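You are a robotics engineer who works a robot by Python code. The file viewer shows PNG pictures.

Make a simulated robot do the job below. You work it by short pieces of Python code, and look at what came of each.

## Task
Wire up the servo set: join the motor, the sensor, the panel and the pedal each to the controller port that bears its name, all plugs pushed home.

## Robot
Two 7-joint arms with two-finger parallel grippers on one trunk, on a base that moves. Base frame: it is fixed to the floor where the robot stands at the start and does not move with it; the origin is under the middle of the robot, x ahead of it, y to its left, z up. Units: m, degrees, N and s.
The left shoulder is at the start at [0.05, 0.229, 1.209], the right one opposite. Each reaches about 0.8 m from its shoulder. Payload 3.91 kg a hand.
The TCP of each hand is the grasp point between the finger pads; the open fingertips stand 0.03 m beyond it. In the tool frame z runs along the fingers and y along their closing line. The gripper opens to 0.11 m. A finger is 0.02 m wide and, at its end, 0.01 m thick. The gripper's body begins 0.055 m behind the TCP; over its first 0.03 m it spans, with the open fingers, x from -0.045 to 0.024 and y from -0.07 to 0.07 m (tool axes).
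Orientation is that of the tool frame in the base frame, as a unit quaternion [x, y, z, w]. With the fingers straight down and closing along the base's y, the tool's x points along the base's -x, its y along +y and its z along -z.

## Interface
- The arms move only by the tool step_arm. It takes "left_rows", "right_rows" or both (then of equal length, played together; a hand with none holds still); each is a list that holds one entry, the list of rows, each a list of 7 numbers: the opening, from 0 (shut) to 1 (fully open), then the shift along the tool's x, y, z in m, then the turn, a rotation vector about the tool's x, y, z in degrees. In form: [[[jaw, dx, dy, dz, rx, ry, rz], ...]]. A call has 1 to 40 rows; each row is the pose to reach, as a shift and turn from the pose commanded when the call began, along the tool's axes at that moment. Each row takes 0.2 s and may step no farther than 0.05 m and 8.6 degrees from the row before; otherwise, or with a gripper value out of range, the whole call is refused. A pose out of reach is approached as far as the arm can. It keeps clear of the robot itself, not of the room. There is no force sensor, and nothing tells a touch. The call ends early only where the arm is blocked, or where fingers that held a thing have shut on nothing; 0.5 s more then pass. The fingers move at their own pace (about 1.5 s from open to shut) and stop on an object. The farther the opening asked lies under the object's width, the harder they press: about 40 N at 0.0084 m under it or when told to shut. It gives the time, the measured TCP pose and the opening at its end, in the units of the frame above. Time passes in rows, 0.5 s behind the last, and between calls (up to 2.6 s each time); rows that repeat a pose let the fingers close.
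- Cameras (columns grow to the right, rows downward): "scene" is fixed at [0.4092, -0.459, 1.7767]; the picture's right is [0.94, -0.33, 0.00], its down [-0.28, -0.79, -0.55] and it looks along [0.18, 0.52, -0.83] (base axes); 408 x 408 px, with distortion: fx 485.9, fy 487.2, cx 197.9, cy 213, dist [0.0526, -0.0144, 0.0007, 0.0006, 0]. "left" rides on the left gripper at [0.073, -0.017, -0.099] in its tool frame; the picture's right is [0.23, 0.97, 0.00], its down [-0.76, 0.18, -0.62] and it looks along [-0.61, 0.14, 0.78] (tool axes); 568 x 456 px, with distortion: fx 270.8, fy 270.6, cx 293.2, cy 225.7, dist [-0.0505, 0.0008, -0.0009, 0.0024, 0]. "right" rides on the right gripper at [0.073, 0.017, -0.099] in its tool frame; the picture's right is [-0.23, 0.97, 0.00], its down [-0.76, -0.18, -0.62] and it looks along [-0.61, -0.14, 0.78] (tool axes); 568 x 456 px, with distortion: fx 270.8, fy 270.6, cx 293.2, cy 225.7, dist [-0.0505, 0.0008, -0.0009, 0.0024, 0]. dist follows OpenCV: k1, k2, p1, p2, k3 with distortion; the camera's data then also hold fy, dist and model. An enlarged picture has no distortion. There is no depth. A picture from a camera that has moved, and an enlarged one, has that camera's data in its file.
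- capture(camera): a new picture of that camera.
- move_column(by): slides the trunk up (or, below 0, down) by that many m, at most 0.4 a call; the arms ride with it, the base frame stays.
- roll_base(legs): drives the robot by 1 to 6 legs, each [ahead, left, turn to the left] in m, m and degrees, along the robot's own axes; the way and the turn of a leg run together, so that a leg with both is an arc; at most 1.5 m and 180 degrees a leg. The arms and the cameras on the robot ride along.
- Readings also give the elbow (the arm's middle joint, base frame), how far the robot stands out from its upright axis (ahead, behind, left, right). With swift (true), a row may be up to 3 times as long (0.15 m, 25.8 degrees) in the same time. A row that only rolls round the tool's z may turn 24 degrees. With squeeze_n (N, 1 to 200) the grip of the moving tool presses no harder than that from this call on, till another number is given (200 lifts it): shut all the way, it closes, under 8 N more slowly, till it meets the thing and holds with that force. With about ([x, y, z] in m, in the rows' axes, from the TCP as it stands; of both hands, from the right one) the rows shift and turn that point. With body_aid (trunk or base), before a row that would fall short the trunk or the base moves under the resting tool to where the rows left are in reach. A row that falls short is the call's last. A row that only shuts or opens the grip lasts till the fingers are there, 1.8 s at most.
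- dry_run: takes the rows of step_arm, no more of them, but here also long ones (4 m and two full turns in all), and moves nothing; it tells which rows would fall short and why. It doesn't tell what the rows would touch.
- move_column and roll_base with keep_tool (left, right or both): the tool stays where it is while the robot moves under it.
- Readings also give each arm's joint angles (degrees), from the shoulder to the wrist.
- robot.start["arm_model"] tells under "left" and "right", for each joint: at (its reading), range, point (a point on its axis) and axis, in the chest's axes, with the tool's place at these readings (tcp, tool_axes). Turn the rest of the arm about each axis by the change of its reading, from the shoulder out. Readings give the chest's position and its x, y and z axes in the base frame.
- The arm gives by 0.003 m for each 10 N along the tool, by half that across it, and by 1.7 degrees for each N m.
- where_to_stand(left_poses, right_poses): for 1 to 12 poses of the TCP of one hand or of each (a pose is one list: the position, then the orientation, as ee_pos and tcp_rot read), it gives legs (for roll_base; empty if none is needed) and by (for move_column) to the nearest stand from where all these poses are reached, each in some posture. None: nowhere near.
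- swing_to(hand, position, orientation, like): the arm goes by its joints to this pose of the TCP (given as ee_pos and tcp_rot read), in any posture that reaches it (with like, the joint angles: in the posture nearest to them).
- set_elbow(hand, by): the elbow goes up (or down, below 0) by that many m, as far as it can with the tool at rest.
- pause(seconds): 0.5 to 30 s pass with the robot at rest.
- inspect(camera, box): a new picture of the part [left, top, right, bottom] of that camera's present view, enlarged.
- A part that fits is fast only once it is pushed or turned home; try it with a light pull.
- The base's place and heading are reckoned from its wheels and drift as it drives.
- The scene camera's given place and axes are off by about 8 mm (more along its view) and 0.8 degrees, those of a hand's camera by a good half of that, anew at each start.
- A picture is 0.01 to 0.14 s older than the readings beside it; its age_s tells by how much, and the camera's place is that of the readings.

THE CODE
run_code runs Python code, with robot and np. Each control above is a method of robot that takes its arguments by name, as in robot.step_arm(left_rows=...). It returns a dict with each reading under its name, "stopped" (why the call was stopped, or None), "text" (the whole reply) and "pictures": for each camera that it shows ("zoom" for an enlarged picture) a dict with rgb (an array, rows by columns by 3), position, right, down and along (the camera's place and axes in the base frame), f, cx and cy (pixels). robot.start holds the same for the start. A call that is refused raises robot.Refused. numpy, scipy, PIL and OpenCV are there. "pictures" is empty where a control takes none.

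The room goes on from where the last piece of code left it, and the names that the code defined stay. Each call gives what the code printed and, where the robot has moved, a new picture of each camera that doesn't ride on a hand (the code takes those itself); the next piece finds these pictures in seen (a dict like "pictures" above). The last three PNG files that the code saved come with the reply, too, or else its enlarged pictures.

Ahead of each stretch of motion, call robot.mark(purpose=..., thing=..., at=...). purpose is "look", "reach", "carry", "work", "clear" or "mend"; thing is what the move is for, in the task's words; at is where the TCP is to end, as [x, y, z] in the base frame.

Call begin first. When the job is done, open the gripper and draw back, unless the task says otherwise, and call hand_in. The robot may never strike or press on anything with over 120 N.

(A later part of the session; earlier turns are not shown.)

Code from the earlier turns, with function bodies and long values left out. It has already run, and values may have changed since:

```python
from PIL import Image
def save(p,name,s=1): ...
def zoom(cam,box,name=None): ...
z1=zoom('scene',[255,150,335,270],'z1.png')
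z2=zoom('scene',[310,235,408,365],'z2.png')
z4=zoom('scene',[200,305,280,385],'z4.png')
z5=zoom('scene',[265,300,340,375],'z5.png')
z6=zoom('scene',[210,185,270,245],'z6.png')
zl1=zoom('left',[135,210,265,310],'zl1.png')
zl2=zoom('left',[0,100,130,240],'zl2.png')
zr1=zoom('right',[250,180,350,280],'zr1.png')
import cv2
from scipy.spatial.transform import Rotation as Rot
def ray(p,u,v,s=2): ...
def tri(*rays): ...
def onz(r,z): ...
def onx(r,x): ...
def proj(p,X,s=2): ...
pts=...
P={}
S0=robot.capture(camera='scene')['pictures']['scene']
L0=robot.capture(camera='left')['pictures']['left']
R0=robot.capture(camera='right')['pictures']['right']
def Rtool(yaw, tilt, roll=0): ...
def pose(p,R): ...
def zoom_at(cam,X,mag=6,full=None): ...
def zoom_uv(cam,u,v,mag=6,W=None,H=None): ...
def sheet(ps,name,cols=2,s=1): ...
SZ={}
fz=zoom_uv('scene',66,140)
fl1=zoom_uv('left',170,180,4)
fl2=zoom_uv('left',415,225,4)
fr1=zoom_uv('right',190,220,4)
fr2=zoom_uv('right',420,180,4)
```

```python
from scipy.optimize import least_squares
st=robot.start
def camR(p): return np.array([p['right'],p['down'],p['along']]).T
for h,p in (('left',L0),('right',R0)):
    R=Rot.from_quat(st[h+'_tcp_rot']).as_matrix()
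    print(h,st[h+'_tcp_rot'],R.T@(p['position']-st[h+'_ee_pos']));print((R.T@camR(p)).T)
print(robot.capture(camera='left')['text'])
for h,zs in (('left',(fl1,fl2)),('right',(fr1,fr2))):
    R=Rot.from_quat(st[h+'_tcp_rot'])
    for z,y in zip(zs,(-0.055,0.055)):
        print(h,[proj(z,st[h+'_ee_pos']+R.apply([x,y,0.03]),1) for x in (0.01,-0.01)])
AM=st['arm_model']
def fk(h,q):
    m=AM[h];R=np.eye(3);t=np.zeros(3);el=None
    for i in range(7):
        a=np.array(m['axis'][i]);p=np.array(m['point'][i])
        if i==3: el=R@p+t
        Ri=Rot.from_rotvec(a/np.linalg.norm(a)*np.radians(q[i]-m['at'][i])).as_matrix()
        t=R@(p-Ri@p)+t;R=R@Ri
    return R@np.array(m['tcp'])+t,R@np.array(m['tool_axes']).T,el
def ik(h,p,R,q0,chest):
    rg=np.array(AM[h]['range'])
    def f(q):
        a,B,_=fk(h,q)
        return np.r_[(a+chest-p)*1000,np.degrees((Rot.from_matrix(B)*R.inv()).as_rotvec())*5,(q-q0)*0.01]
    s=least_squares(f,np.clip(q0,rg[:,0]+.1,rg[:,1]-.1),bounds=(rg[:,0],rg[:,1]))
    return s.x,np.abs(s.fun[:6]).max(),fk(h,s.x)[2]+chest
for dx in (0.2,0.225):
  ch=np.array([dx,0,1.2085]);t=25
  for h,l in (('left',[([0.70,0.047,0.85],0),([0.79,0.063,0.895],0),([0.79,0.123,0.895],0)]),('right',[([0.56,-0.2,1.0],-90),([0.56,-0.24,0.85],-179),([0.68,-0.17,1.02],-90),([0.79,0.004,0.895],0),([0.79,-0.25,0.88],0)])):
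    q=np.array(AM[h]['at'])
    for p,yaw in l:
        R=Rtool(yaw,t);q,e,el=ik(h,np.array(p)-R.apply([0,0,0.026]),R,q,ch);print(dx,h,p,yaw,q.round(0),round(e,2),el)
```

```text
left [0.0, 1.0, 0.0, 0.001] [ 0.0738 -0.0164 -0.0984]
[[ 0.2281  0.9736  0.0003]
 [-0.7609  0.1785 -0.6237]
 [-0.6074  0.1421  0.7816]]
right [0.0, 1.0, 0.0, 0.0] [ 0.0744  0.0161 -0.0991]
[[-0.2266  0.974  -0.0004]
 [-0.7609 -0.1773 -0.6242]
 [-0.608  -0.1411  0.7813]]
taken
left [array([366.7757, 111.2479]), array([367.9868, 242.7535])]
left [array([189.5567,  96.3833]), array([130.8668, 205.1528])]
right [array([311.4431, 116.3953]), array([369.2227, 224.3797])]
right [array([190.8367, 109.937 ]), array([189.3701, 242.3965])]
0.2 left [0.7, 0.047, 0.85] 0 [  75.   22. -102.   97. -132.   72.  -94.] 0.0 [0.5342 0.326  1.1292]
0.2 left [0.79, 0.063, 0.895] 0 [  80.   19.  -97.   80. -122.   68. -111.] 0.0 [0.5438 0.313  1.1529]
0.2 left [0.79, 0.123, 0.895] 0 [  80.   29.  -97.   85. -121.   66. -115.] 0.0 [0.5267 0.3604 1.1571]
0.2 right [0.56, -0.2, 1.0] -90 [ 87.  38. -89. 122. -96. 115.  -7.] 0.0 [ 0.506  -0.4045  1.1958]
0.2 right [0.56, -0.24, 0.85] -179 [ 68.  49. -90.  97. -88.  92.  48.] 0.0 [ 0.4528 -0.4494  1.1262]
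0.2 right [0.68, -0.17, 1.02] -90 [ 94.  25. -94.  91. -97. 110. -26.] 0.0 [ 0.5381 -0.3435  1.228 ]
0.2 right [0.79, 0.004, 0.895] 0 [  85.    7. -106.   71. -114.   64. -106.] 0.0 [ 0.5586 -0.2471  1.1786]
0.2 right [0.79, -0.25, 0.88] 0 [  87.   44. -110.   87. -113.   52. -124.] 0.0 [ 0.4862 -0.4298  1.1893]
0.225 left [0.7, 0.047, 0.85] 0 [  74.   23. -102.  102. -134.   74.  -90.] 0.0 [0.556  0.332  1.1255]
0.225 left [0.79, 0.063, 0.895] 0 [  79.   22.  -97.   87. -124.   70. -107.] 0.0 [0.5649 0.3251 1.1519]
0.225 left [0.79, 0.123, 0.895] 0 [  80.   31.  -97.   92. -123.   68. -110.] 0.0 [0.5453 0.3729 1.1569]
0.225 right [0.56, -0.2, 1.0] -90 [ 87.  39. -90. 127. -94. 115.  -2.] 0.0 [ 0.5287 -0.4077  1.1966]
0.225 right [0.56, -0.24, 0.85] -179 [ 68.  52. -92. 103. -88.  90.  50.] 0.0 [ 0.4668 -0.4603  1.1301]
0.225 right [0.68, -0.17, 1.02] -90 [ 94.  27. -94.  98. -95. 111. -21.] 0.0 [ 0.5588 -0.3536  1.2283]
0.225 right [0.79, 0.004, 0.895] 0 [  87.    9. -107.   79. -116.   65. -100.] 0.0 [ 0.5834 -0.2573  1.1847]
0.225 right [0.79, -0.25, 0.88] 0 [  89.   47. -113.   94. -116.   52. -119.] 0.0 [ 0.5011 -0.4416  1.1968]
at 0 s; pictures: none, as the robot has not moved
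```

```python
LZ0={k:zoom_uv('left',u,v) for k,(u,v) in dict(kg=(220,236),p1=(220,282),p2=(165,274),b=(55,145),y=(65,212)).items()}
RZ0={k:zoom_uv('right',u,v) for k,(u,v) in dict(b=(303,210),y=(305,258)).items()}
robot.mark(purpose='reach',thing='motor plug',at=[0.592,0.1655,1.185])
r=robot.roll_base(legs=[[0.21,0,0]]);print(r['text'])
RD1=r
def cap(c):
    p=robot.capture(camera=c)['pictures'][c];p['cam']=c;return p
S1,L1,R1=cap('scene'),cap('left'),cap('right')
save(L1,'l.png',2);save(R1,'r.png',2)
```

```text
time: 1.9
left_ee_pos: [0.5928, 0.1658, 1.1853]
left_tcp_rot: [0.001, 1.0, 0.0, 0.001]
left_grip_width: 0.1101
left_joint angles: [106.6, 44.1, -77.7, 111.5, -69.5, 107.2, -108.2]
left_elbow: [0.4817, 0.4275, 1.2801]
right_ee_pos: [0.5277, -0.1558, 1.2098]
right_tcp_rot: [0.001, 1.0, 0.0, 0.0]
right_grip_width: 0.1099
right_joint angles: [102.6, 42.4, -63.3, 120.9, -61.9, 114.0, -93.2]
right_elbow: [0.4911, -0.4249, 1.2713]
trunk travel left (down, up): [-0.429, 0.074]
robot x, y, heading: [0.2099, -0.0001, 0.0]
stands out: [0.427, 0.295, 0.495, 0.494]
chest position: [0.2111, -0.0, 1.2083]
chest axes: [[1.0, -0.0024, -0.0006], [0.0024, 1.0, 0.0], [0.0006, 0.0, 1.0]]
at 2 s; pictures: scene, l.png, r.png
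```

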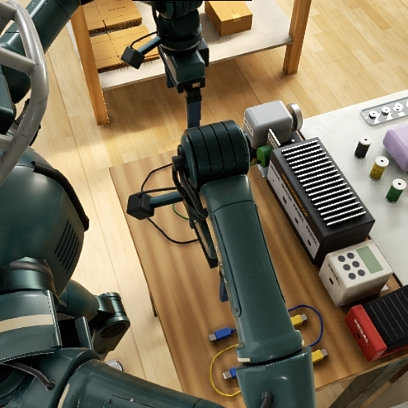

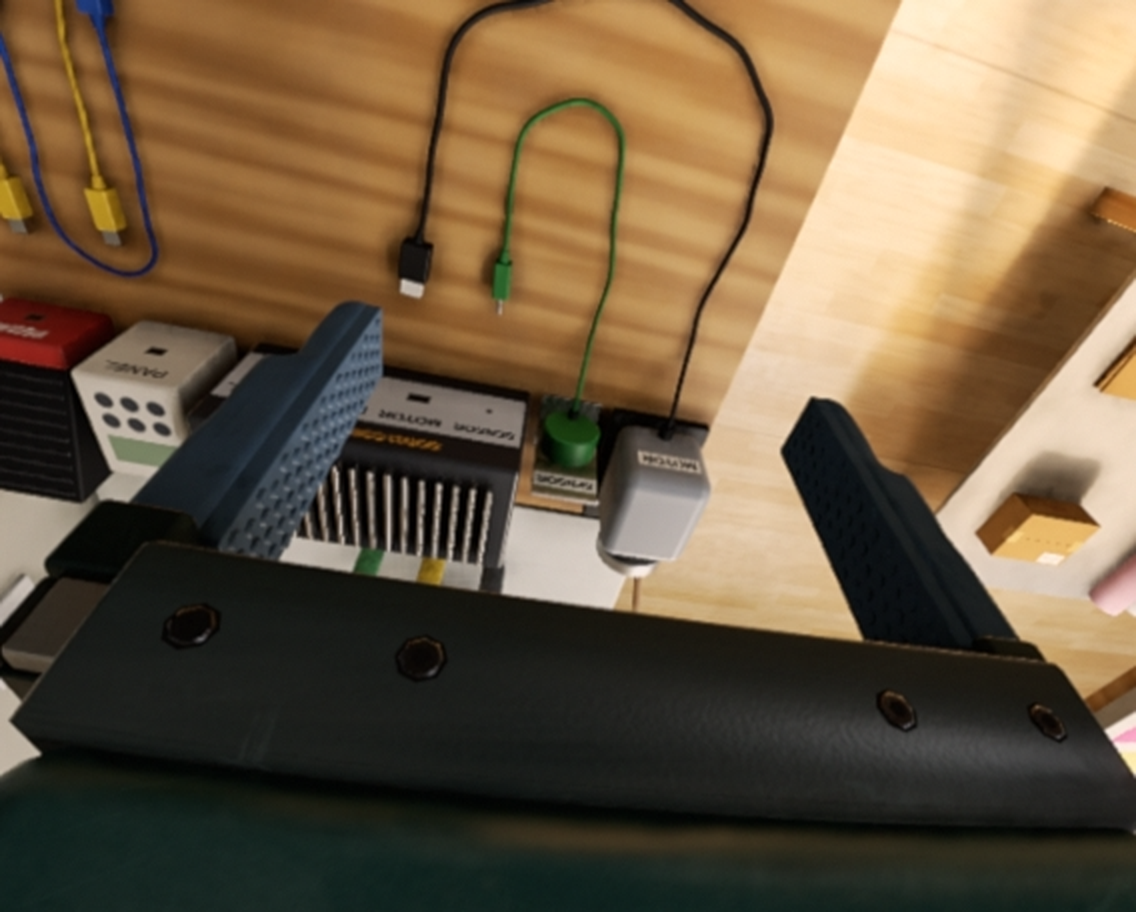

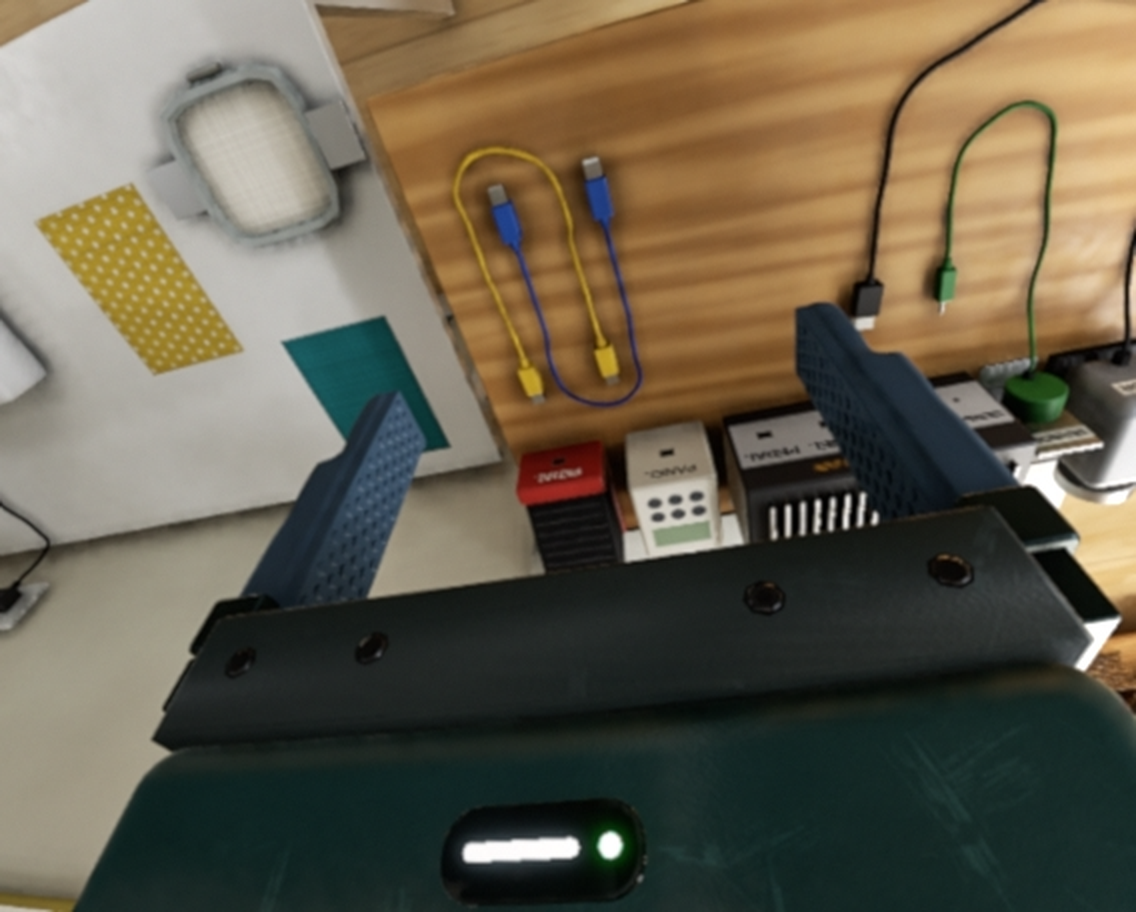

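```python
for h,p in (('left',L1),('right',R1)):
    R=Rot.from_quat(RD1[h+'_tcp_rot']).as_matrix()
    print(h,RD1[h+'_tcp_rot'],p['position'],R.T@(p['position']-RD1[h+'_ee_pos']));print((R.T@camR(p)).T)
LZ1={k:zoom_uv('left',u,v) for k,(u,v) in dict(kg=(229,140),p1=(229,205),d=(48,168),y=(48,105)).items()}
RZ1={k:zoom_uv('right',u,v) for k,(u,v) in dict(b=(275,100),y=(285,187),d=(305,232),p=(360,225),kg=(460,172)).items()}
print([z['position'] for z in LZ1.values()])
sheet([LZ1['kg'],LZ1['p1'],LZ1['d'],LZ1['y']],'a.png',2)
sheet([RZ1['b'],RZ1['y'],RZ1['d'],RZ1['kg']],'b.png',2)
sheet([SZ[k] for k in ('k','g','b1','b2','y1','y2')],'c.png',3)
```

```text
left [0.001, 1.0, 0.0, 0.001] [0.5193 0.1493 1.2841] [ 0.0733 -0.0166 -0.0989]
[[ 0.225   0.9744  0.0004]
 [-0.762   0.1761 -0.6232]
 [-0.6073  0.14    0.7821]]
right [0.001, 1.0, 0.0, 0.0] [ 0.4518 -0.1406  1.3111] [ 0.0759  0.015  -0.1013]
[[-0.2276  0.9738 -0.0001]
 [-0.7618 -0.1781 -0.6229]
 [-0.6067 -0.1418  0.7822]]
[array([0.5193, 0.1493, 1.2841]), array([0.5193, 0.1493, 1.2841]), array([0.5193, 0.1493, 1.2841]), array([0.5193, 0.1493, 1.2841])]
at 2 s; pictures: a.png, b.png, c.png
```

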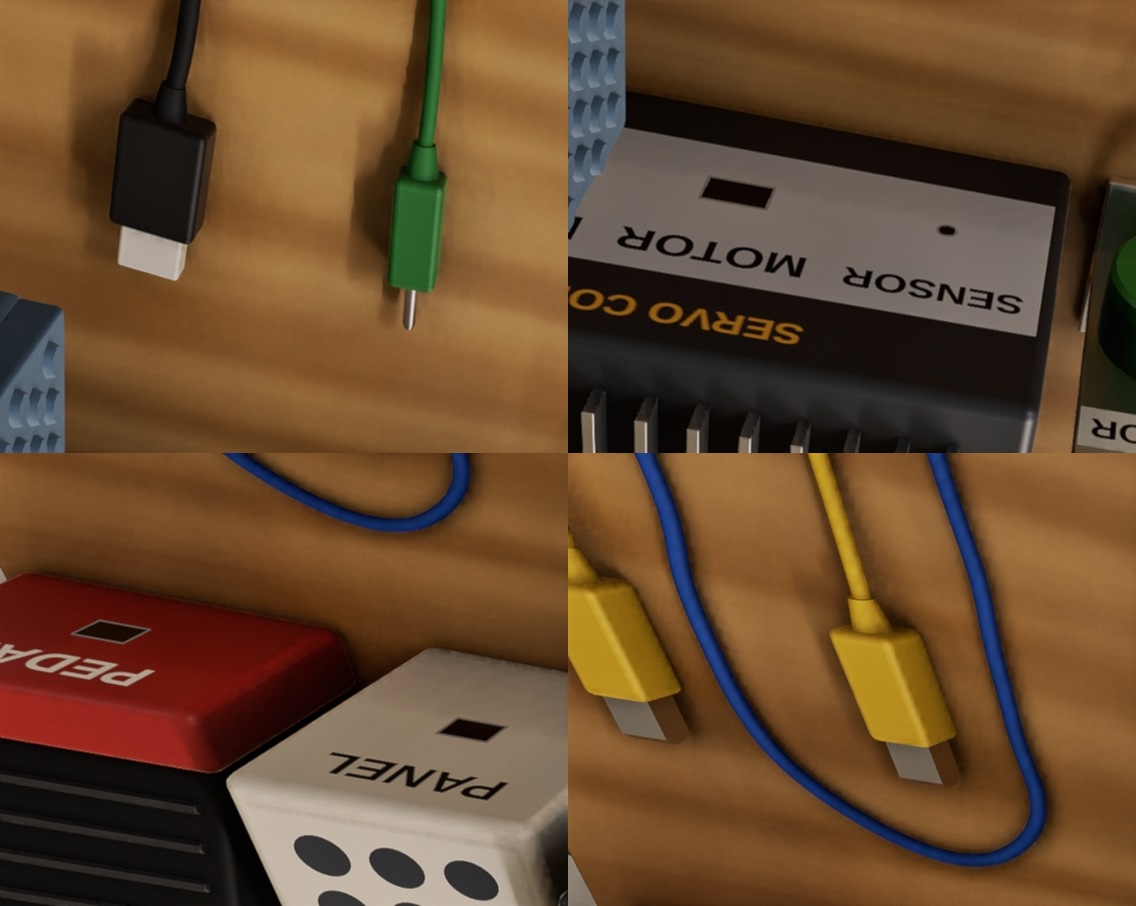

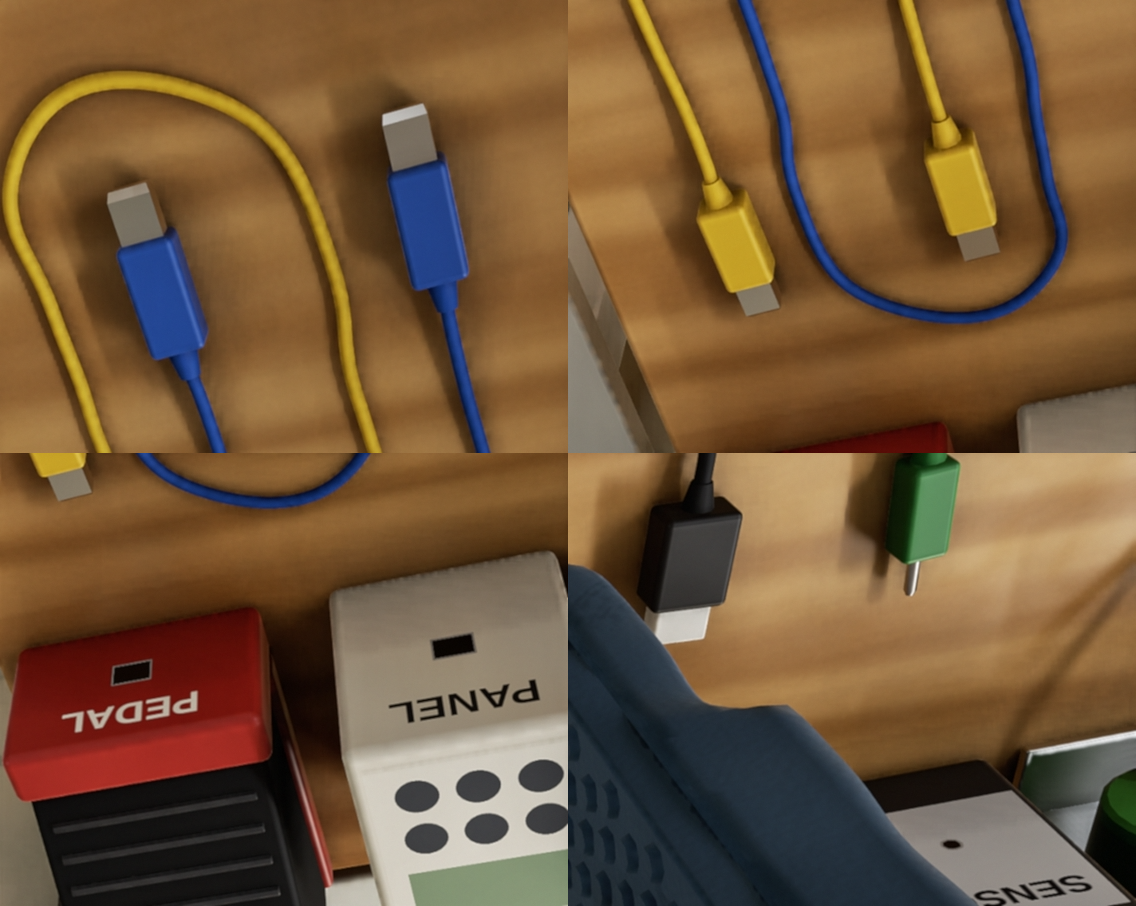

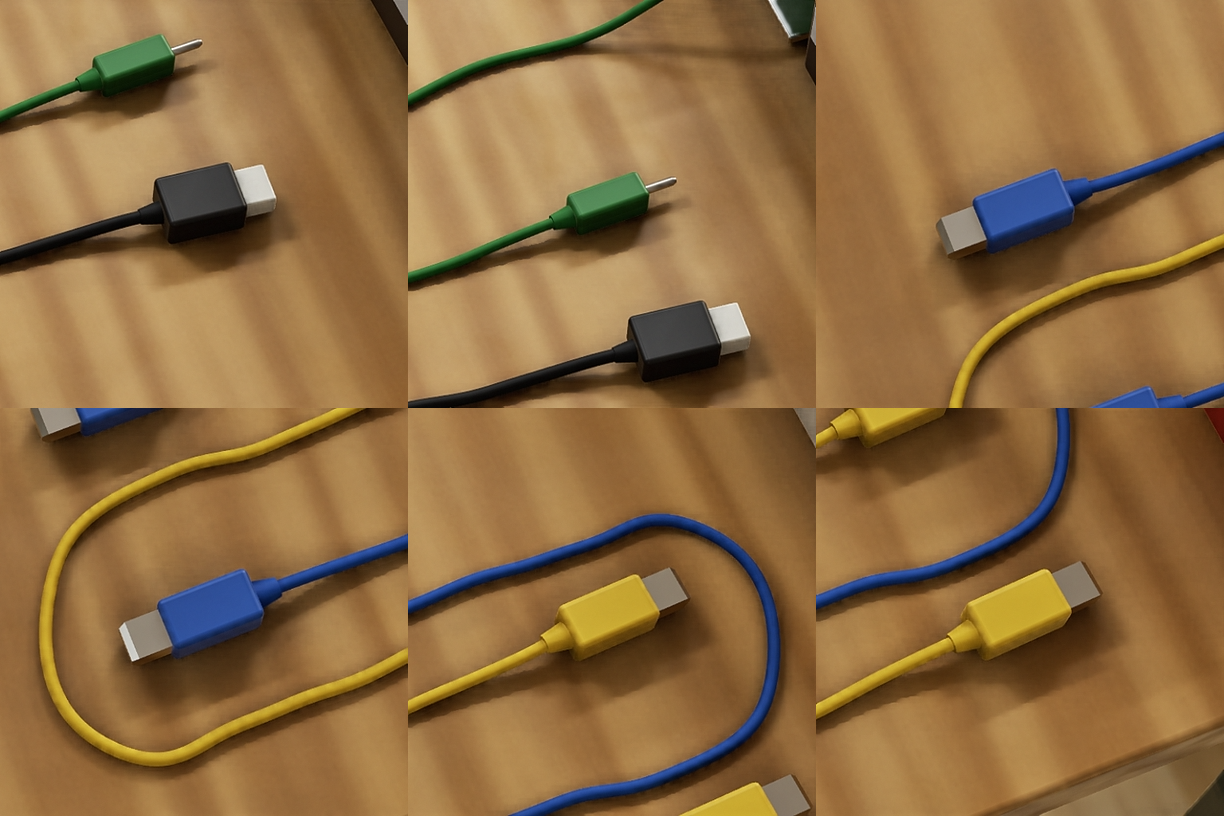

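```python
from scipy import ndimage as ndi
def blob(p,u,v,rad=45):
    g=p['rgb'].astype(float).max(2); H,W=g.shape
    u0,v0=int(max(u-rad,0)),int(max(v-rad,0)); sub=g[v0:int(v+rad),u0:int(u+rad)]
    dark=np.median(g[int(v)-1:int(v)+2,int(u)-1:int(u)+2]); br=np.percentile(sub,70)
    lab,_=ndi.label(sub<(dark+br)/2); m=lab==lab[int(v)-v0,int(u)-u0]
    m=ndi.binary_fill_holes(m); cy,cx=ndi.center_of_mass(m)
    return cx+u0,cy+v0
OBS=[] # (point, view, pic, u, v, sigma_px)
def ob(name,view,p,u,v,s=1,sig=1.5,b=False):
    u=(u+.5)/s-.5;v=(v+.5)/s-.5
    if b:
        u2,v2=blob(p,u,v,45 if b is True else b)
        if np.hypot(u2-u,v2-v)>4: print('blob moved',name,view,u,v,u2,v2)
        u,v=u2,v2;sig=0.6
    OBS.append((name,view,p,u,v,sig))
for n,(u,v) in dict(sens=(200,208),mot=(616-408,203),pan=(1023-816,208),ped=(205,615-408),dpan=(614-408,612-408),dped=(1024-816,616-408)).items(): ob(n,'S',SZ[n],u,v,b=(n!='dped'))
for n,(u,v) in dict(sens=(863,653),mot=(629,621),pan=(388,587),ped=(139,553)).items(): ob(n,'L0',zl1,u,v,2,b=(n!='ped'))
ob('sens','L1',LZ1['p1'],947-568,230,b=True);ob('mot','L1',LZ1['p1'],738-568,193,b=True)
ob('dped','L1',LZ1['d'],111,631-453);ob('dpan','L1',LZ1['d'],473,730-453,b=True)
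ob('dped','R1',RZ1['d'],131.5,672.5-453);ob('dpan','R1',RZ1['d'],453,646-453,b=True);ob('sens','R1',RZ1['kg'],952-568,844-453,b=True)
u,v=proj(RZ1['p'],ray(R1,765,435)[0]+ray(R1,765,435)[1],1);ob('ped','R1',RZ1['p'],u,v,b=True)
ob('pin','S',z6,470,218,2);ob('pin','L0',zl1,894,346,2);ob('pin','L1',LZ1['kg'],408,328);ob('pin','R1',RZ1['kg'],910-568,594-453)
vn={id(z6):'S',id(z4):'S',id(z5):'S',id(z1):'S',id(zl1):'L0',id(zl2):'L0',id(zr1):'R0'}
for k,v in pts.items():
    if k[-3:] in('_fl','_fr','_rl','_rr'):
        for p,u,w in v: ob(k,vn[id(p)],p,u,w,2,sig=2.5)
for n,(u,v) in dict(k_fl=(192,242),k_fr=(112,222),k_rl=(205,135),k_rr=(123,115),g_fl=(429,291),g_fr=(389,285),g_rl=(438,187),g_rr=(396,181)).items(): ob(n,'L1',LZ1['kg'],u,v,sig=2.5)
for n,(u,v) in dict(y1_fl=(924,746),y1_fr=(872,738),y1_rl=(888,648),y1_rr=(832,635)).items(): ob(n,'L1',LZ1['y'],u-568,v-453,sig=2.5)
for n,(u,v) in dict(b1_fl=(441,161),b1_fr=(390,174),b1_rl=(466,276),b1_rr=(415,289),b2_fl=(169,236),b2_fr=(119,250),b2_rl=(201,348),b2_rr=(153,358)).items(): ob(n,'R1',RZ1['b'],u,v,sig=2.5)
for n,(u,v) in dict(y1_fl=(994,225),y1_fr=(952,234),y1_rl=(973,143),y1_rr=(927,152),y2_fl=(771,283),y2_fr=(729,292),y2_rl=(743,204),y2_rr=(699,213)).items(): ob(n,'R1',RZ1['y'],u-568,v,sig=2.5)
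for n,(u,v) in dict(k_fl=(722,601),k_fr=(655,610),k_rl=(740,515),k_rr=(668,522),g_fl=(946,551),g_fr=(906,560)).items(): ob(n,'R1',RZ1['kg'],u-568,v-453,sig=2.5)
# nominal mounts
def mount(h):
    s=1 if h=='L' else -1
    al=np.array([-0.6075,0.1415*s,0.7816]);al/=np.linalg.norm(al)
    ri=np.array([al[1],-al[0],0]);ri/=np.linalg.norm(ri)
    return np.array([0.0733,-0.0171*s,-0.099]),np.array([ri,np.cross(al,ri),al]).T
print(mount('L'),mount('R'))
FOBS=[('L',fl1,374,129,1,-1),('L',fl1,375,262,-1,-1),('L',fl2,809-568,120,1,1),('L',fl2,746-568,230,-1,1),
      ('R',fr1,328,584-453,1,-1),('R',fr1,381,684-453,-1,-1),('R',fr2,757-568,580-453,1,1),('R',fr2,756-568,706-453,-1,1)]
def rv(w): return Rot.from_rotvec(np.radians(w)).as_matrix()
CAL={}
def truecam(view,p,cal=None):
    cal=CAL if cal is None else cal
    R=camR(p);t=np.array(p['position'],float);m=cal['m'+view[0]]
    t=t+R@m[:3]/1000;R=R@rv(m[3:])
    if 'v'+view in cal:
        d=cal['v'+view];t=t+d[:3]/1000;R=rv(d[3:])@R
    if view in('L0','R0'):
        d=cal['base'];B=rv([0,0,d[2]]);t=B@t+np.r_[d[:2],0]/1000;R=B@R
    return t,R
def pix(p,t,R,X):
    c=(np.asarray(X)-t)@R;return c[...,:2]/c[...,2:]*p['f']+[p['cx'],p['cy']]
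def corr(view,p):
    t,R=truecam(view,p);q=dict(p);q.update(position=t,right=R[:,0],down=R[:,1],along=R[:,2]);return q
EXTRA=[]
def BA(verbose=True):
    global CAL,COV,IDX
    views=sorted({o[1] for o in OBS}-{'S'});names=sorted({o[0] for o in OBS})
    init={'mS':np.zeros(6),'mL':np.zeros(6),'mR':np.zeros(6),'base':np.zeros(3),'fing':np.array([10.,55,30])}
    for v in views: init['v'+v]=np.zeros(6)
    for n in names: init['p'+n]=tri(*[ray(o[2],o[3],o[4],1) for o in OBS if o[0]==n])[0]*1000
    init.update({k:v for k,v in CAL.items() if k in init})
    IDX={};i=0
    for k,v in init.items(): IDX[k]=slice(i,i+len(v));i+=len(v)
    vp={o[1]:o[2] for o in OBS}
    def f(x):
        c={k:x[s] for k,s in IDX.items()};res=[]
        cams={v:truecam(v,vp[v],c) for v in vp}
        for n,v,p,u,w,sg in OBS: res.append((pix(p,*cams[v],c['p'+n]/1000)-[u,w])/sg)
        for h,p,u,w,sx,sy in FOBS:
            t,R=mount(h);m=c['m'+h];t=t+R@m[:3]/1000;R=R@rv(m[3:])
            res.append((pix(p,t,R,c['fing']*[sx,sy,1]/1000)-[u,w])/1.5)
        res+=[c['mS']/[8,8,12,.8,.8,.8],c['mL']/[4,4,6,.45,.45,.45],c['mR']/[4,4,6,.45,.45,.45],c['base']/[4,3,.3],(c['fing']-[10,55,30])/[1,.3,1]]
        for v in views: res.append(c['v'+v]/[.7,.7,.7,.1,.1,.1])
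        zs=np.array([c['p'+n][2] for n in('sens','mot','pan','ped')]);res.append((zs-zs.mean())/0.1)
        zs=np.array([np.mean([c['p'+n+s][2] for s in('_fl','_fr','_rl','_rr')]) for n in('b1','b2','y1','y2')]);res.append((zs-zs.mean())/0.3)
        for e in EXTRA: res.append(np.atleast_1d(e(c)))
        return np.concatenate(res)
    s=least_squares(f,np.concatenate(list(init.values())),loss='soft_l1',f_scale=2,x_scale='jac',max_nfev=40)
    CAL={k:s.x[sl] for k,sl in IDX.items()};COV=np.linalg.inv(s.jac.T@s.jac)
    sd=np.sqrt(np.diag(COV))
    print('cost',s.cost,len(s.fun),len(s.x))
    for i,o in enumerate(OBS):
        if np.abs(s.fun[2*i:2*i+2]).max()>2.5: print('out',o[0],o[1],s.fun[2*i:2*i+2])
    for k in CAL:
        if verbose or '_' not in k: print(k,CAL[k].round(2),sd[IDX[k]].round(2))
BA()
```

```text
(array([ 0.0733, -0.0171, -0.099 ]), array([[ 0.2268, -0.7612, -0.6075],
       [ 0.9739,  0.1773,  0.1415],
       [ 0.    , -0.6238,  0.7816]])) (array([ 0.0733,  0.0171, -0.099 ]), array([[-0.2268, -0.7612, -0.6075],
       [ 0.9739, -0.1773, -0.1415],
       [ 0.    , -0.6238,  0.7816]]))
cost 27.122118604884232 304 141
mS [-4.36  3.61 -7.12  0.67 -0.25  0.72] [4.5  4.07 4.32 0.22 0.25 0.18]
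mL [-3.73 -4.28  8.17  0.1   0.16  0.13] [0.53 0.83 1.09 0.22 0.19 0.09]
mR [-0.52 -2.22 -3.91 -0.22 -0.55 -0.01] [0.53 0.82 1.13 0.2  0.17 0.1 ]
base [-1.95  1.52 -0.18] [1.59 1.72 0.13]
fing [ 9.67 55.   29.71] [0.1  0.29 0.98]
vL0 [-0.15  0.05  0.35  0.03 -0.01 -0.04] [0.67 0.67 0.65 0.09 0.09 0.09]
vL1 [-0.22 -0.03 -0.22  0.02  0.03 -0.  ] [0.66 0.66 0.63 0.08 0.09 0.09]
vR0 [ 0.09  0.03  0.05  0.   -0.01 -0.  ] [0.67 0.67 0.68 0.09 0.09 0.09]
vR1 [ 0.32 -0.03 -0.18 -0.04 -0.02  0.02] [0.67 0.66 0.65 0.09 0.09 0.09]
pb1_fl [ 538.94 -152.73  865.95] [1.51 1.18 3.47]
pb1_fr [ 538.69 -166.33  866.84] [1.51 1.23 3.47]
pb1_rl [ 568.23 -152.35  866.47] [1.61 1.2  3.56]
pb1_rr [ 568.35 -166.22  866.79] [1.61 1.25 3.54]
pb2_fl [ 539.88 -228.12  865.54] [1.53 1.51 3.46]
pb2_fr [ 539.94 -242.1   866.09] [1.54 1.59 3.48]
pb2_rl [ 569.2  -228.37  867.31] [1.63 1.54 3.49]
pb2_rr [ 568.91 -242.19  867.29] [1.63 1.61 3.51]
pdpan [ 789.98 -145.08  898.66] [2.53 1.26 3.21]
pdped [ 790.4  -256.32  881.34] [2.76 1.81 3.59]
pg_fl [703.75 123.99 865.19] [2.17 1.27 3.46]
pg_fr [704.19 112.87 865.34] [2.16 1.22 3.43]
pg_rl [674.97 122.29 865.5 ] [2.01 1.22 3.51]
pg_rr [675.48 111.27 865.83] [2.01 1.18 3.49]
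pk_fl [704.39  59.89 865.83] [2.11 1.06 3.33]
pk_fr [702.24  39.6  867.45] [2.09 1.02 3.29]
pk_rl [675.47  62.09 866.38] [1.97 1.03 3.25]
pk_rr [673.63  41.93 867.26] [1.93 1.   3.23]
pmot [789.51  65.89 898.37] [2.48 1.03 3.18]
ppan [789.66   7.42 898.38] [2.48 0.96 3.19]
pped [789.9  -51.07 898.38] [2.49 0.95 3.19]
ppin [718.71 119.11 859.46] [2.19 1.2  3.41]
psens [789.29 124.37 898.35] [2.49 1.21 3.19]
py1_fl [ 709.42 -176.88  866.78] [2.27 1.42 3.43]
py1_fr [ 709.92 -190.91  866.73] [2.29 1.48 3.46]
py1_rl [ 681.38 -177.54  866.61] [2.14 1.4  3.38]
py1_rr [ 681.17 -191.88  866.48] [2.15 1.46 3.41]
py2_fl [ 714.14 -252.26  866.58] [2.45 1.81 3.68]
py2_fr [ 714.27 -266.54  866.95] [2.44 1.89 3.66]
py2_rl [ 684.9  -252.96  865.81] [2.3  1.79 3.69]
py2_rr [ 684.45 -267.27  866.86] [2.3  1.87 3.67]
at 2 s; pictures: none, as the robot has not moved
```

```python
from scipy.spatial.transform import Slerp
from scipy.interpolate import PchipInterpolator
CMD={'left':[np.array([0.5926,0.1659,1.1852]),Rot.from_quat([0,1,0,0.0005]),1.0],'right':[np.array([0.5262,-0.1568,1.2111]),Rot.from_quat([0,1,0,0]),1.0]}
TILT=25.;LOG=[]
def tcp_of(tip,R): return np.asarray(tip,float)-R.apply([0,0,0.03])
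def tip_of(h): return CMD[h][0]+CMD[h][1].apply([0,0,0.03])
def rows_of(h,poses):
    p0,R0_,_=CMD[h]
    return [[float(j)]+[float(a) for a in R0_.inv().apply(p-p0)]+[float(a) for a in np.degrees((R0_.inv()*R).as_rotvec())] for p,R,j in poses]
def path(h,wps,jaw=None,vmax=0.04,wmax=7.5,nmin=2,jspan=(0,1)):
    # wps: list of (tcp, R); smooth pass through them
    p0,R0_,j0=CMD[h];jaw=j0 if jaw is None else jaw
    ps=np.array([p0]+[w[0] for w in wps]);Rs=Rot.concatenate([R0_]+[w[1] for w in wps])
    d=[max(np.linalg.norm(ps[i+1]-ps[i])/vmax,np.degrees((Rs[i].inv()*Rs[i+1]).magnitude())/wmax,1e-3) for i in range(len(wps))]
    T=np.r_[0,np.cumsum(d)];sp=PchipInterpolator(T,ps);sl=Slerp(T,Rs)
    n=max(nmin,int(np.ceil(T[-1])))
    while True:
        w=np.array([min(1,(i+1)/3,(n-i)/3.5) for i in range(n)]);s=np.cumsum(w)/w.sum();t=np.clip(s*T[-1],0,T[-1])
        P_=np.vstack([p0,sp(t)]);Q=sl(np.r_[0,t])
        if np.linalg.norm(np.diff(P_,axis=0),axis=1).max()<=min(vmax*1.2,0.049) and np.degrees((Q[:-1].inv()*Q[1:]).magnitude()).max()<=min(wmax*1.1,8.5): break
        n+=1
    js=j0+(jaw-j0)*np.clip((s-jspan[0])/(jspan[1]-jspan[0]),0,1)
    return [(P_[i+1],Q[i+1],float(np.clip(js[i],0,1))) for i in range(n)]
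def run(**kw):
    hs=[h for h in('left','right') if h in kw];n=max(len(kw[h]) for h in hs)
    ps={h:list(kw.pop(h)) for h in hs}
    for h in hs: ps[h]+= [ps[h][-1]]*(n-len(ps[h]))
    r=robot.step_arm(**{h+'_rows':[rows_of(h,ps[h])] for h in hs},**kw)
    for h in hs:
        CMD[h]=list(ps[h][-1])
        print(h,'rows',n,'t',r['time'],'stopped',r['stopped'],'pos',r[h+'_ee_pos'],'err mm',((r[h+'_ee_pos']-CMD[h][0])*1000).round(1),'deg',np.degrees((Rot.from_quat(r[h+'_tcp_rot'])*CMD[h][1].inv()).as_rotvec()).round(2),'grip',r[h+'_grip_width'],'q',r[h+'_joint angles'],'chest',r['chest position'])
        LOG.append((h,CMD[h][0].copy(),CMD[h][1],{k:v for k,v in r.items() if k!='pictures'}))
    if r['stopped'] or 'short' in r['text']: print(r['text'])
    return r
def dry(**kw):
    r=robot.dry_run(**{h+'_rows':[rows_of(h,v)] for h,v in kw.items()});print(r['text']);return r
def plugpose(n):
    c={s:CAL['p'+n+'_'+s]/1000 for s in('fl','fr','rl','rr')};m=np.mean(list(c.values()),0);d=c['fl']+c['fr']-c['rl']-c['rr']
    return m,np.degrees(np.arctan2(d[1],d[0]))
m,yaw=plugpose('k');print(m,yaw)
Rg=Rtool(yaw,TILT);g=tcp_of([m[0],m[1],0.859],Rg);pre=g-Rg.apply([0,0,0.04])
pl=path('left',[(pre,Rg)],jaw=0.42)
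dry(left=pl)
robot.mark(purpose='reach',thing='motor plug',at=list(map(float,g)))
r=run(left=pl);print(r['text'],r['pictures'].keys())
L2=cap('left');save(L2,'l.png',2)
```

```text
[0.6889 0.0509 0.8667] -4.508294600850832
every row is in reach
left rows 9 t 4.3 stopped None pos [0.6598, 0.0526, 0.923] err mm [ 0.4 -0.6  0.6] deg [ 0.09 -0.1  -0.17] grip 0.0464 q [83.2, 26.3, -104.2, 111.0, -128.1, 74.4, -91.0] chest [0.2105, -0.0005, 1.2098]
time: 4.3
left_ee_pos: [0.6598, 0.0526, 0.923]
left_tcp_rot: [0.04, 0.975, -0.008, 0.217]
left_grip_width: 0.0464
left_joint angles: [83.2, 26.3, -104.2, 111.0, -128.1, 74.4, -91.0]
left_elbow: [0.5454, 0.3457, 1.1685]
right_ee_pos: [0.5276, -0.1557, 1.2099]
right_tcp_rot: [0.001, 1.0, 0.0, 0.0]
right_grip_width: 0.1099
right_joint angles: [102.5, 42.4, -63.3, 120.9, -62.0, 113.9, -93.2]
right_elbow: [0.4925, -0.4271, 1.2719]
left joints allow a turn about the tool's z of: [110.0, -300.0]
trunk travel left (down, up): [-0.429, 0.074]
robot x, y, heading: [0.2128, -0.0012, -0.0]
stands out: [0.473, 0.295, 0.411, 0.494]
chest position: [0.2105, -0.0005, 1.2098]
chest axes: [[1.0, -0.0024, 0.0], [0.0024, 1.0, -0.0001], [0.0, 0.0001, 1.0]] dict_keys([])
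at 4 s; pictures: scene, l.png
```

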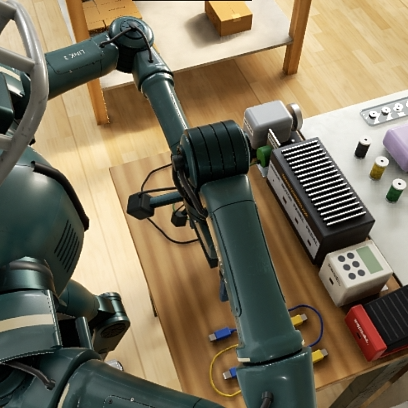

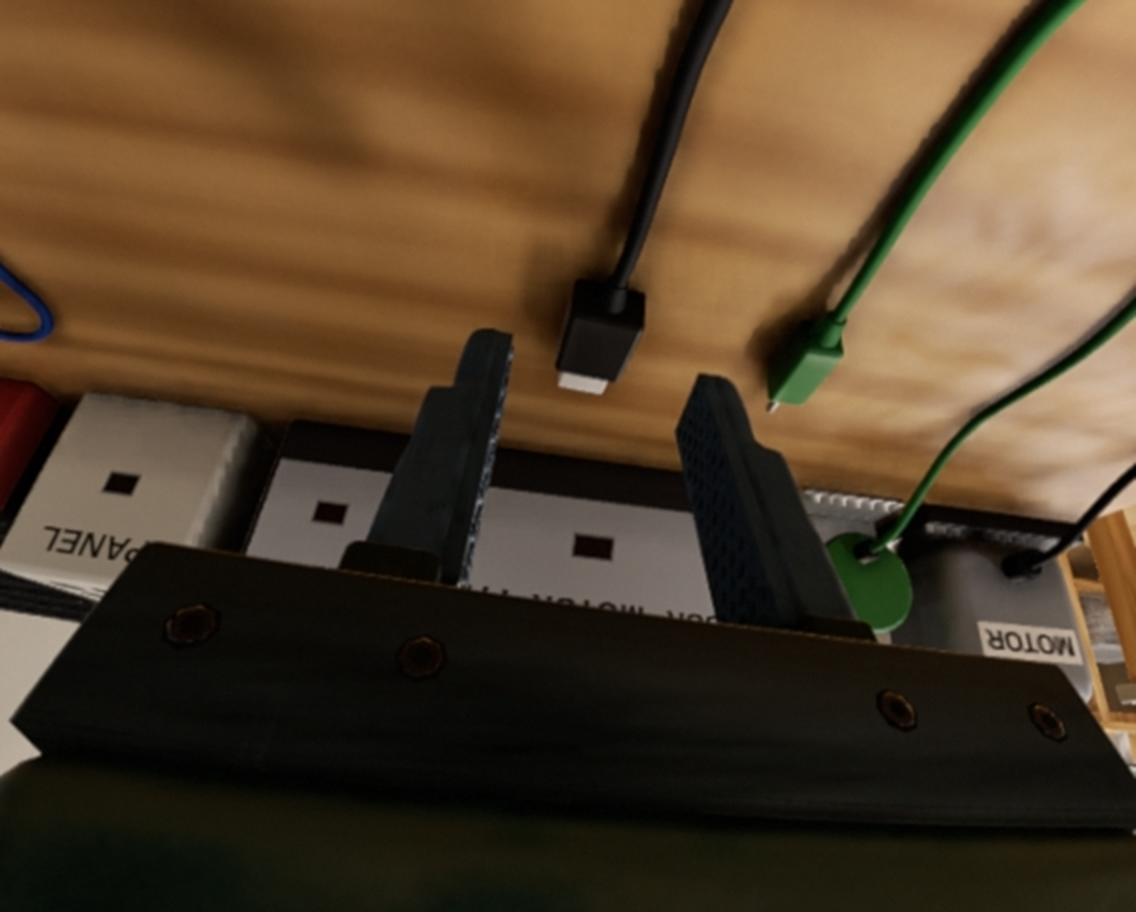

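```python
LZ2={k:zoom_uv('left',u/2,v/2) for k,(u,v) in dict(k=(585,335),g=(775,375),mot=(592,525),ped=(330,485),dpan=(120,470)).items()}
def gam(p,g=0.6): return (255*(p['rgb']/255.)**g).astype(np.uint8)
sheet([gam(LZ2['k'])],'a.png',1,2);sheet([gam(LZ2['g'])],'b.png',1,2);sheet([gam(LZ2[k]) for k in('mot','ped','dpan')],'c.png',2)
```

```text
at 4 s; pictures: a.png, b.png, c.png
```

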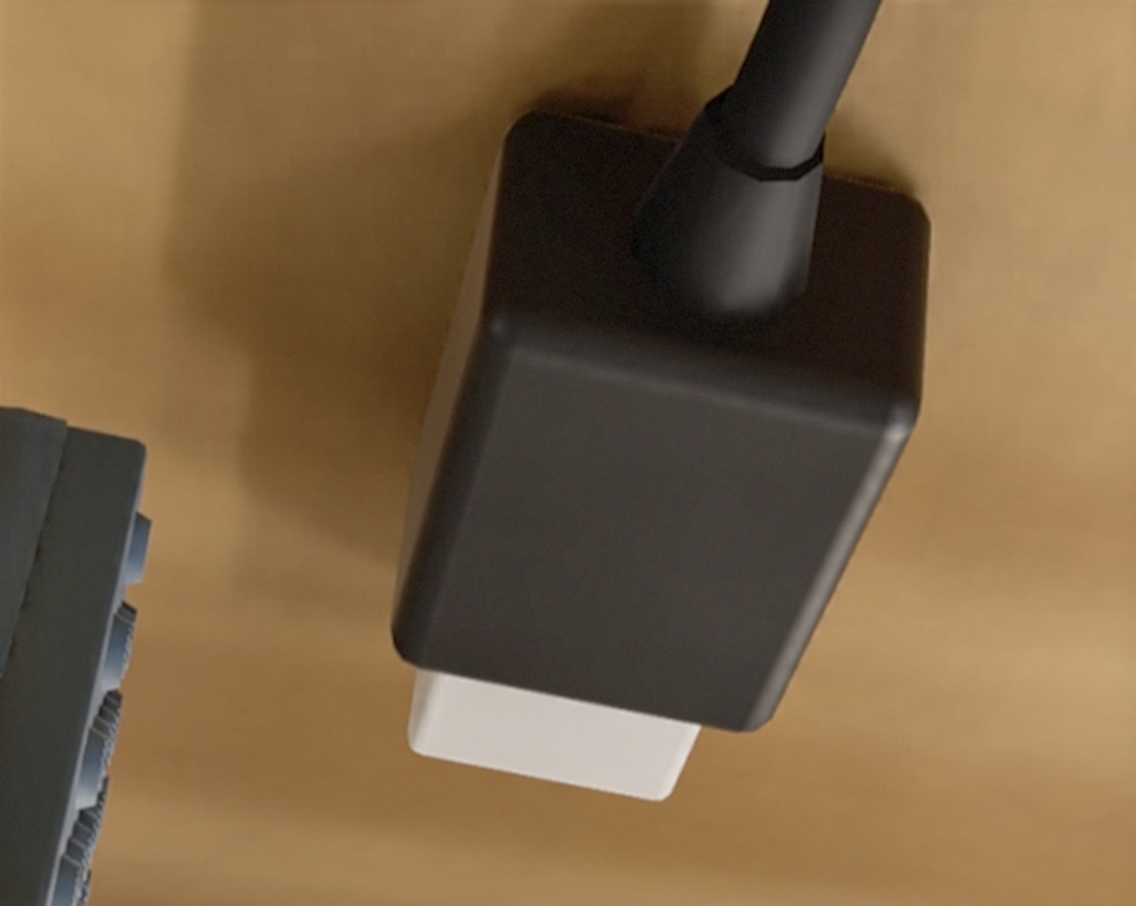

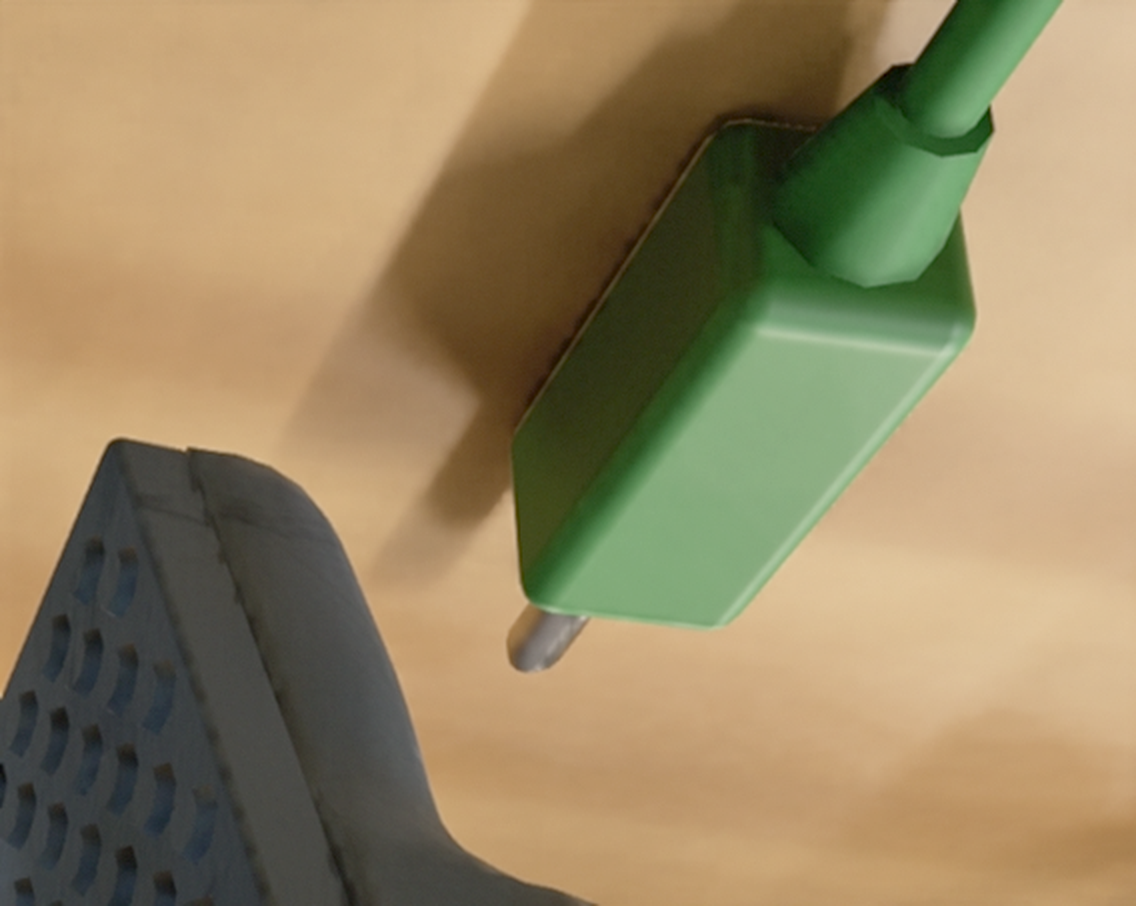

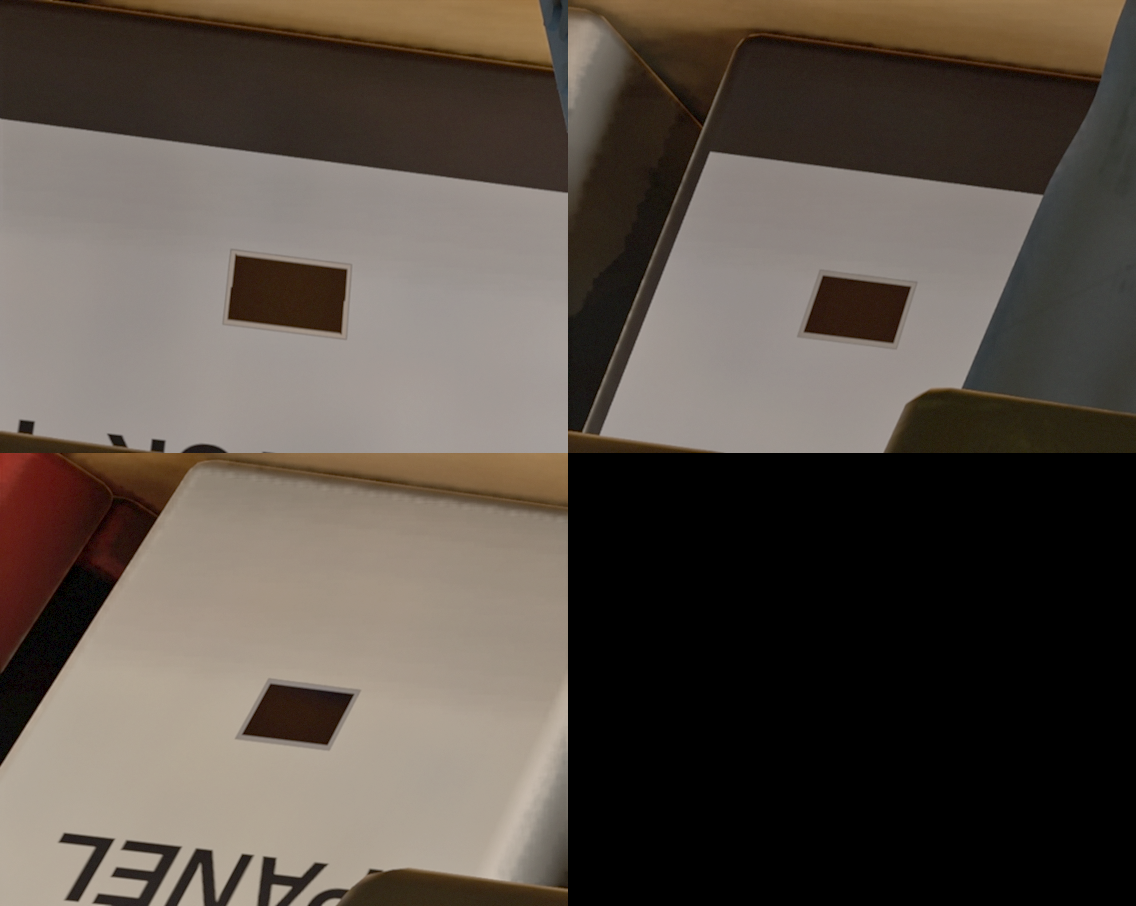

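```python
ob('mot','L2',LZ2['mot'],288,294,b=90);ob('ped','L2',LZ2['ped'],857-568,309,b=75);ob('dpan','L2',LZ2['dpan'],298,714-453,b=80)
for n,(u,v) in dict(k_fl=(760,724),k_fr=(402,659),k_rl=(903,418),k_rr=(497,330)).items(): ob(n,'L2',LZ2['k'],u,v,2,sig=5)
for n,(u,v) in dict(g_fl=(726,624),g_fr=(530,602),g_rl=(962,335),g_rr=(752,312),pin=(528,652)).items(): ob(n,'L2',LZ2['g'],u,v,2,sig=5)
FOBS=[f+(55.0,) for f in FOBS if len(f)==6]
FOBS+=[('L',LZ2['k'],146/2,441/2,1,-1,23.2),('L',LZ2['g'],112/2,437/2,1,1,23.2)]
def BA(verbose=False):
    global CAL,COV,IDX
    views=sorted({o[1] for o in OBS}-{'S'});names=sorted({o[0] for o in OBS})
    init={'mS':np.zeros(6),'mL':np.zeros(6),'mR':np.zeros(6),'base':np.zeros(3),'fg':np.array([10.,0.5,30])}
    for v in views: init['v'+v]=np.zeros(6)
    for n in names: init['p'+n]=CAL['p'+n] if 'p'+n in CAL else tri(*[ray(o[2],o[3],o[4],1) for o in OBS if o[0]==n])[0]*1000
    init.update({k:v for k,v in CAL.items() if k in init})
    IDX={};i=0
    for k,v in init.items(): IDX[k]=slice(i,i+len(v));i+=len(v)
    vp={o[1]:o[2] for o in OBS}
    def f(x):
        c={k:x[s] for k,s in IDX.items()};res=[]
        cams={v:truecam(v,vp[v],c) for v in vp}
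        for n,v,p,u,w,sg in OBS: res.append((pix(p,*cams[v],c['p'+n]/1000)-[u,w])/sg)
        tc={h:toolcam(h,c) for h in 'LR'}
        for h,p,u,w,sx,sy,hw in FOBS:
            res.append((pix(p,*tc[h],(c['fg']+[0,hw,0])*[sx,sy,1]/1000)-[u,w])/1.5)
        res+=[c['mS']/[8,8,12,.8,.8,.8],c['mL']/[4,4,6,.45,.45,.45],c['mR']/[4,4,6,.45,.45,.45],c['base']/[4,3,.3],(c['fg']-[10,0.5,30])/[1,.7,.7]]
        for v in views: res.append(c['v'+v]/[.7,.7,.7,.1,.1,.1])
        zs=np.array([c['p'+n][2] for n in('sens','mot','pan','ped')]);res.append((zs-zs.mean())/0.1)
        zs=np.array([np.mean([c['p'+n+s][2] for s in('_fl','_fr','_rl','_rr')]) for n in('b1','b2','y1','y2')]);res.append((zs-zs.mean())/0.3)
        for e in EXTRA: res.append(np.atleast_1d(e(c)))
        return np.concatenate(res)
    s=least_squares(f,np.concatenate(list(init.values())),loss='soft_l1',f_scale=2,x_scale='jac',max_nfev=40)
    CAL={k:s.x[sl] for k,sl in IDX.items()};COV=np.linalg.inv(s.jac.T@s.jac)
    sd=np.sqrt(np.diag(COV))
    print('cost',s.cost,len(s.fun),len(s.x))
    for i,o in enumerate(OBS):
        if np.abs(s.fun[2*i:2*i+2]).max()>2.5: print('out',o[0],o[1],s.fun[2*i:2*i+2])
    print('fing',s.fun[2*len(OBS):2*len(OBS)+2*len(FOBS)].round(1))
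    for k in CAL:
        if verbose or '_' not in k: print(k,CAL[k].round(2),sd[IDX[k]].round(2))
def toolcam(h,c=None):
    c=CAL if c is None else c
    t,R=mount(h);m=c['m'+h];return t+R@m[:3]/1000,R@rv(m[3:])
BA()
for n in('k','g','b1','b2','y1','y2'): print(n,plugpose(n))
xf=CAL['pmot'][0]/1000
q=corr('L2',LZ2['mot']);print('motor port',[onx(ray(q,u,v,1),xf) for u,v in((235,255),(347,269),(342,333),(228,319))],'ctl bottom',onx(ray(q,300,38,1),xf+0.001))
q=corr('L2',LZ2['ped']);print('pedal port',[onx(ray(q,u-568,v,1),xf) for u,v in((823,276),(911,286),(894,343),(804,332))])
q=corr('L2',LZ2['dpan']);print('dpan port',[onx(ray(q,u,v-453,1),xf) for u,v in((270,684),(354,694),(328,745),(242,735))])
q=corr('L2',LZ2['k']);print('k rear bottom',onx(ray(q,560,115),CAL['pk_rr'][0]/1000))
sheet([gam(LZ2['mot'])[230:360,200:380]],'a.png',1,5)
```

```text
cost 31.843588269558637 338 147
out y1_rl L0 [-0.0909 -2.522 ]
fing [ 0.1  0.5  0.   0.6 -0.1  0.2 -0.4 -0.5 -0.7 -0.5  0.1  0.1  0.   0.7  0.3 -0.5  0.   0.1  0.2 -0.6]
mS [-4.91  2.65 -4.88  0.77 -0.29  0.69] [4.21 3.75 2.46 0.19 0.23 0.16]
mL [-3.54 -4.47  5.93 -0.04  0.08  0.1 ] [0.33 0.64 0.77 0.16 0.12 0.07]
mR [-0.88 -2.25 -6.22 -0.32 -0.43  0.02] [0.43 0.67 0.75 0.16 0.14 0.09]
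base [-0.54  1.56 -0.15] [1.21 1.69 0.13]
fg [ 9.81  0.87 29.82] [0.09 0.17 0.68]
vL0 [-0.19  0.01  0.44  0.02  0.   -0.04] [0.67 0.66 0.64 0.08 0.09 0.09]
vL1 [-0.38  0.09  0.09  0.02  0.03  0.  ] [0.63 0.6  0.59 0.08 0.08 0.07]
vL2 [-0.12 -0.52 -0.37  0.01 -0.01 -0.03] [0.63 0.57 0.69 0.07 0.1  0.08]
vR0 [ 0.18  0.07  0.05  0.01 -0.01 -0.  ] [0.67 0.66 0.68 0.09 0.09 0.09]
vR1 [ 0.59  0.34 -0.21 -0.02 -0.04  0.03] [0.69 0.63 0.63 0.09 0.09 0.08]
pdpan [ 787.29 -143.55  904.22] [1.17 0.76 1.24]
pdped [ 787.7  -253.98  887.1 ] [1.35 0.99 1.47]
pmot [786.71  66.07 904.05] [1.13 0.66 1.21]
ppan [786.92   7.93 904.08] [1.14 0.68 1.21]
pped [787.14 -50.2  904.08] [1.13 0.66 1.21]
ppin [716.5  118.93 865.23] [1.14 0.74 1.4 ]
psens [786.51 124.11 904.06] [1.15 0.72 1.21]
k (array([0.6869, 0.051 , 0.873 ]), np.float64(-4.430334872636479))
g (array([0.6875, 0.1174, 0.8715]), np.float64(3.344353684600126))
b1 (array([ 0.5526, -0.1579,  0.872 ]), np.float64(-179.47710720356005))
b2 (array([ 0.5535, -0.2331,  0.872 ]), np.float64(179.70174800488525))
y1 (array([ 0.6936, -0.1825,  0.8722]), np.float64(1.6944514260259365))
y2 (array([ 0.6975, -0.2574,  0.872 ]), np.float64(1.4410887156149965))
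motor port [array([0.7867, 0.0576, 0.8991]), array([0.7867, 0.0748, 0.899 ]), array([0.7867, 0.0748, 0.909 ]), array([0.7867, 0.0576, 0.909 ])] ctl bottom [0.7877 0.0645 0.8609]
pedal port [array([ 0.7867, -0.0564,  0.8998]), array([ 0.7867, -0.0435,  0.8996]), array([ 0.7867, -0.0433,  0.9087]), array([ 0.7867, -0.0564,  0.9087])]
dpan port [array([ 0.7867, -0.1495,  0.9   ]), array([ 0.7867, -0.1366,  0.8999]), array([ 0.7867, -0.1364,  0.9089]), array([ 0.7867, -0.1494,  0.909 ])]
k rear bottom [0.6717 0.0438 0.8598]
at 4 s; pictures: a.png
```

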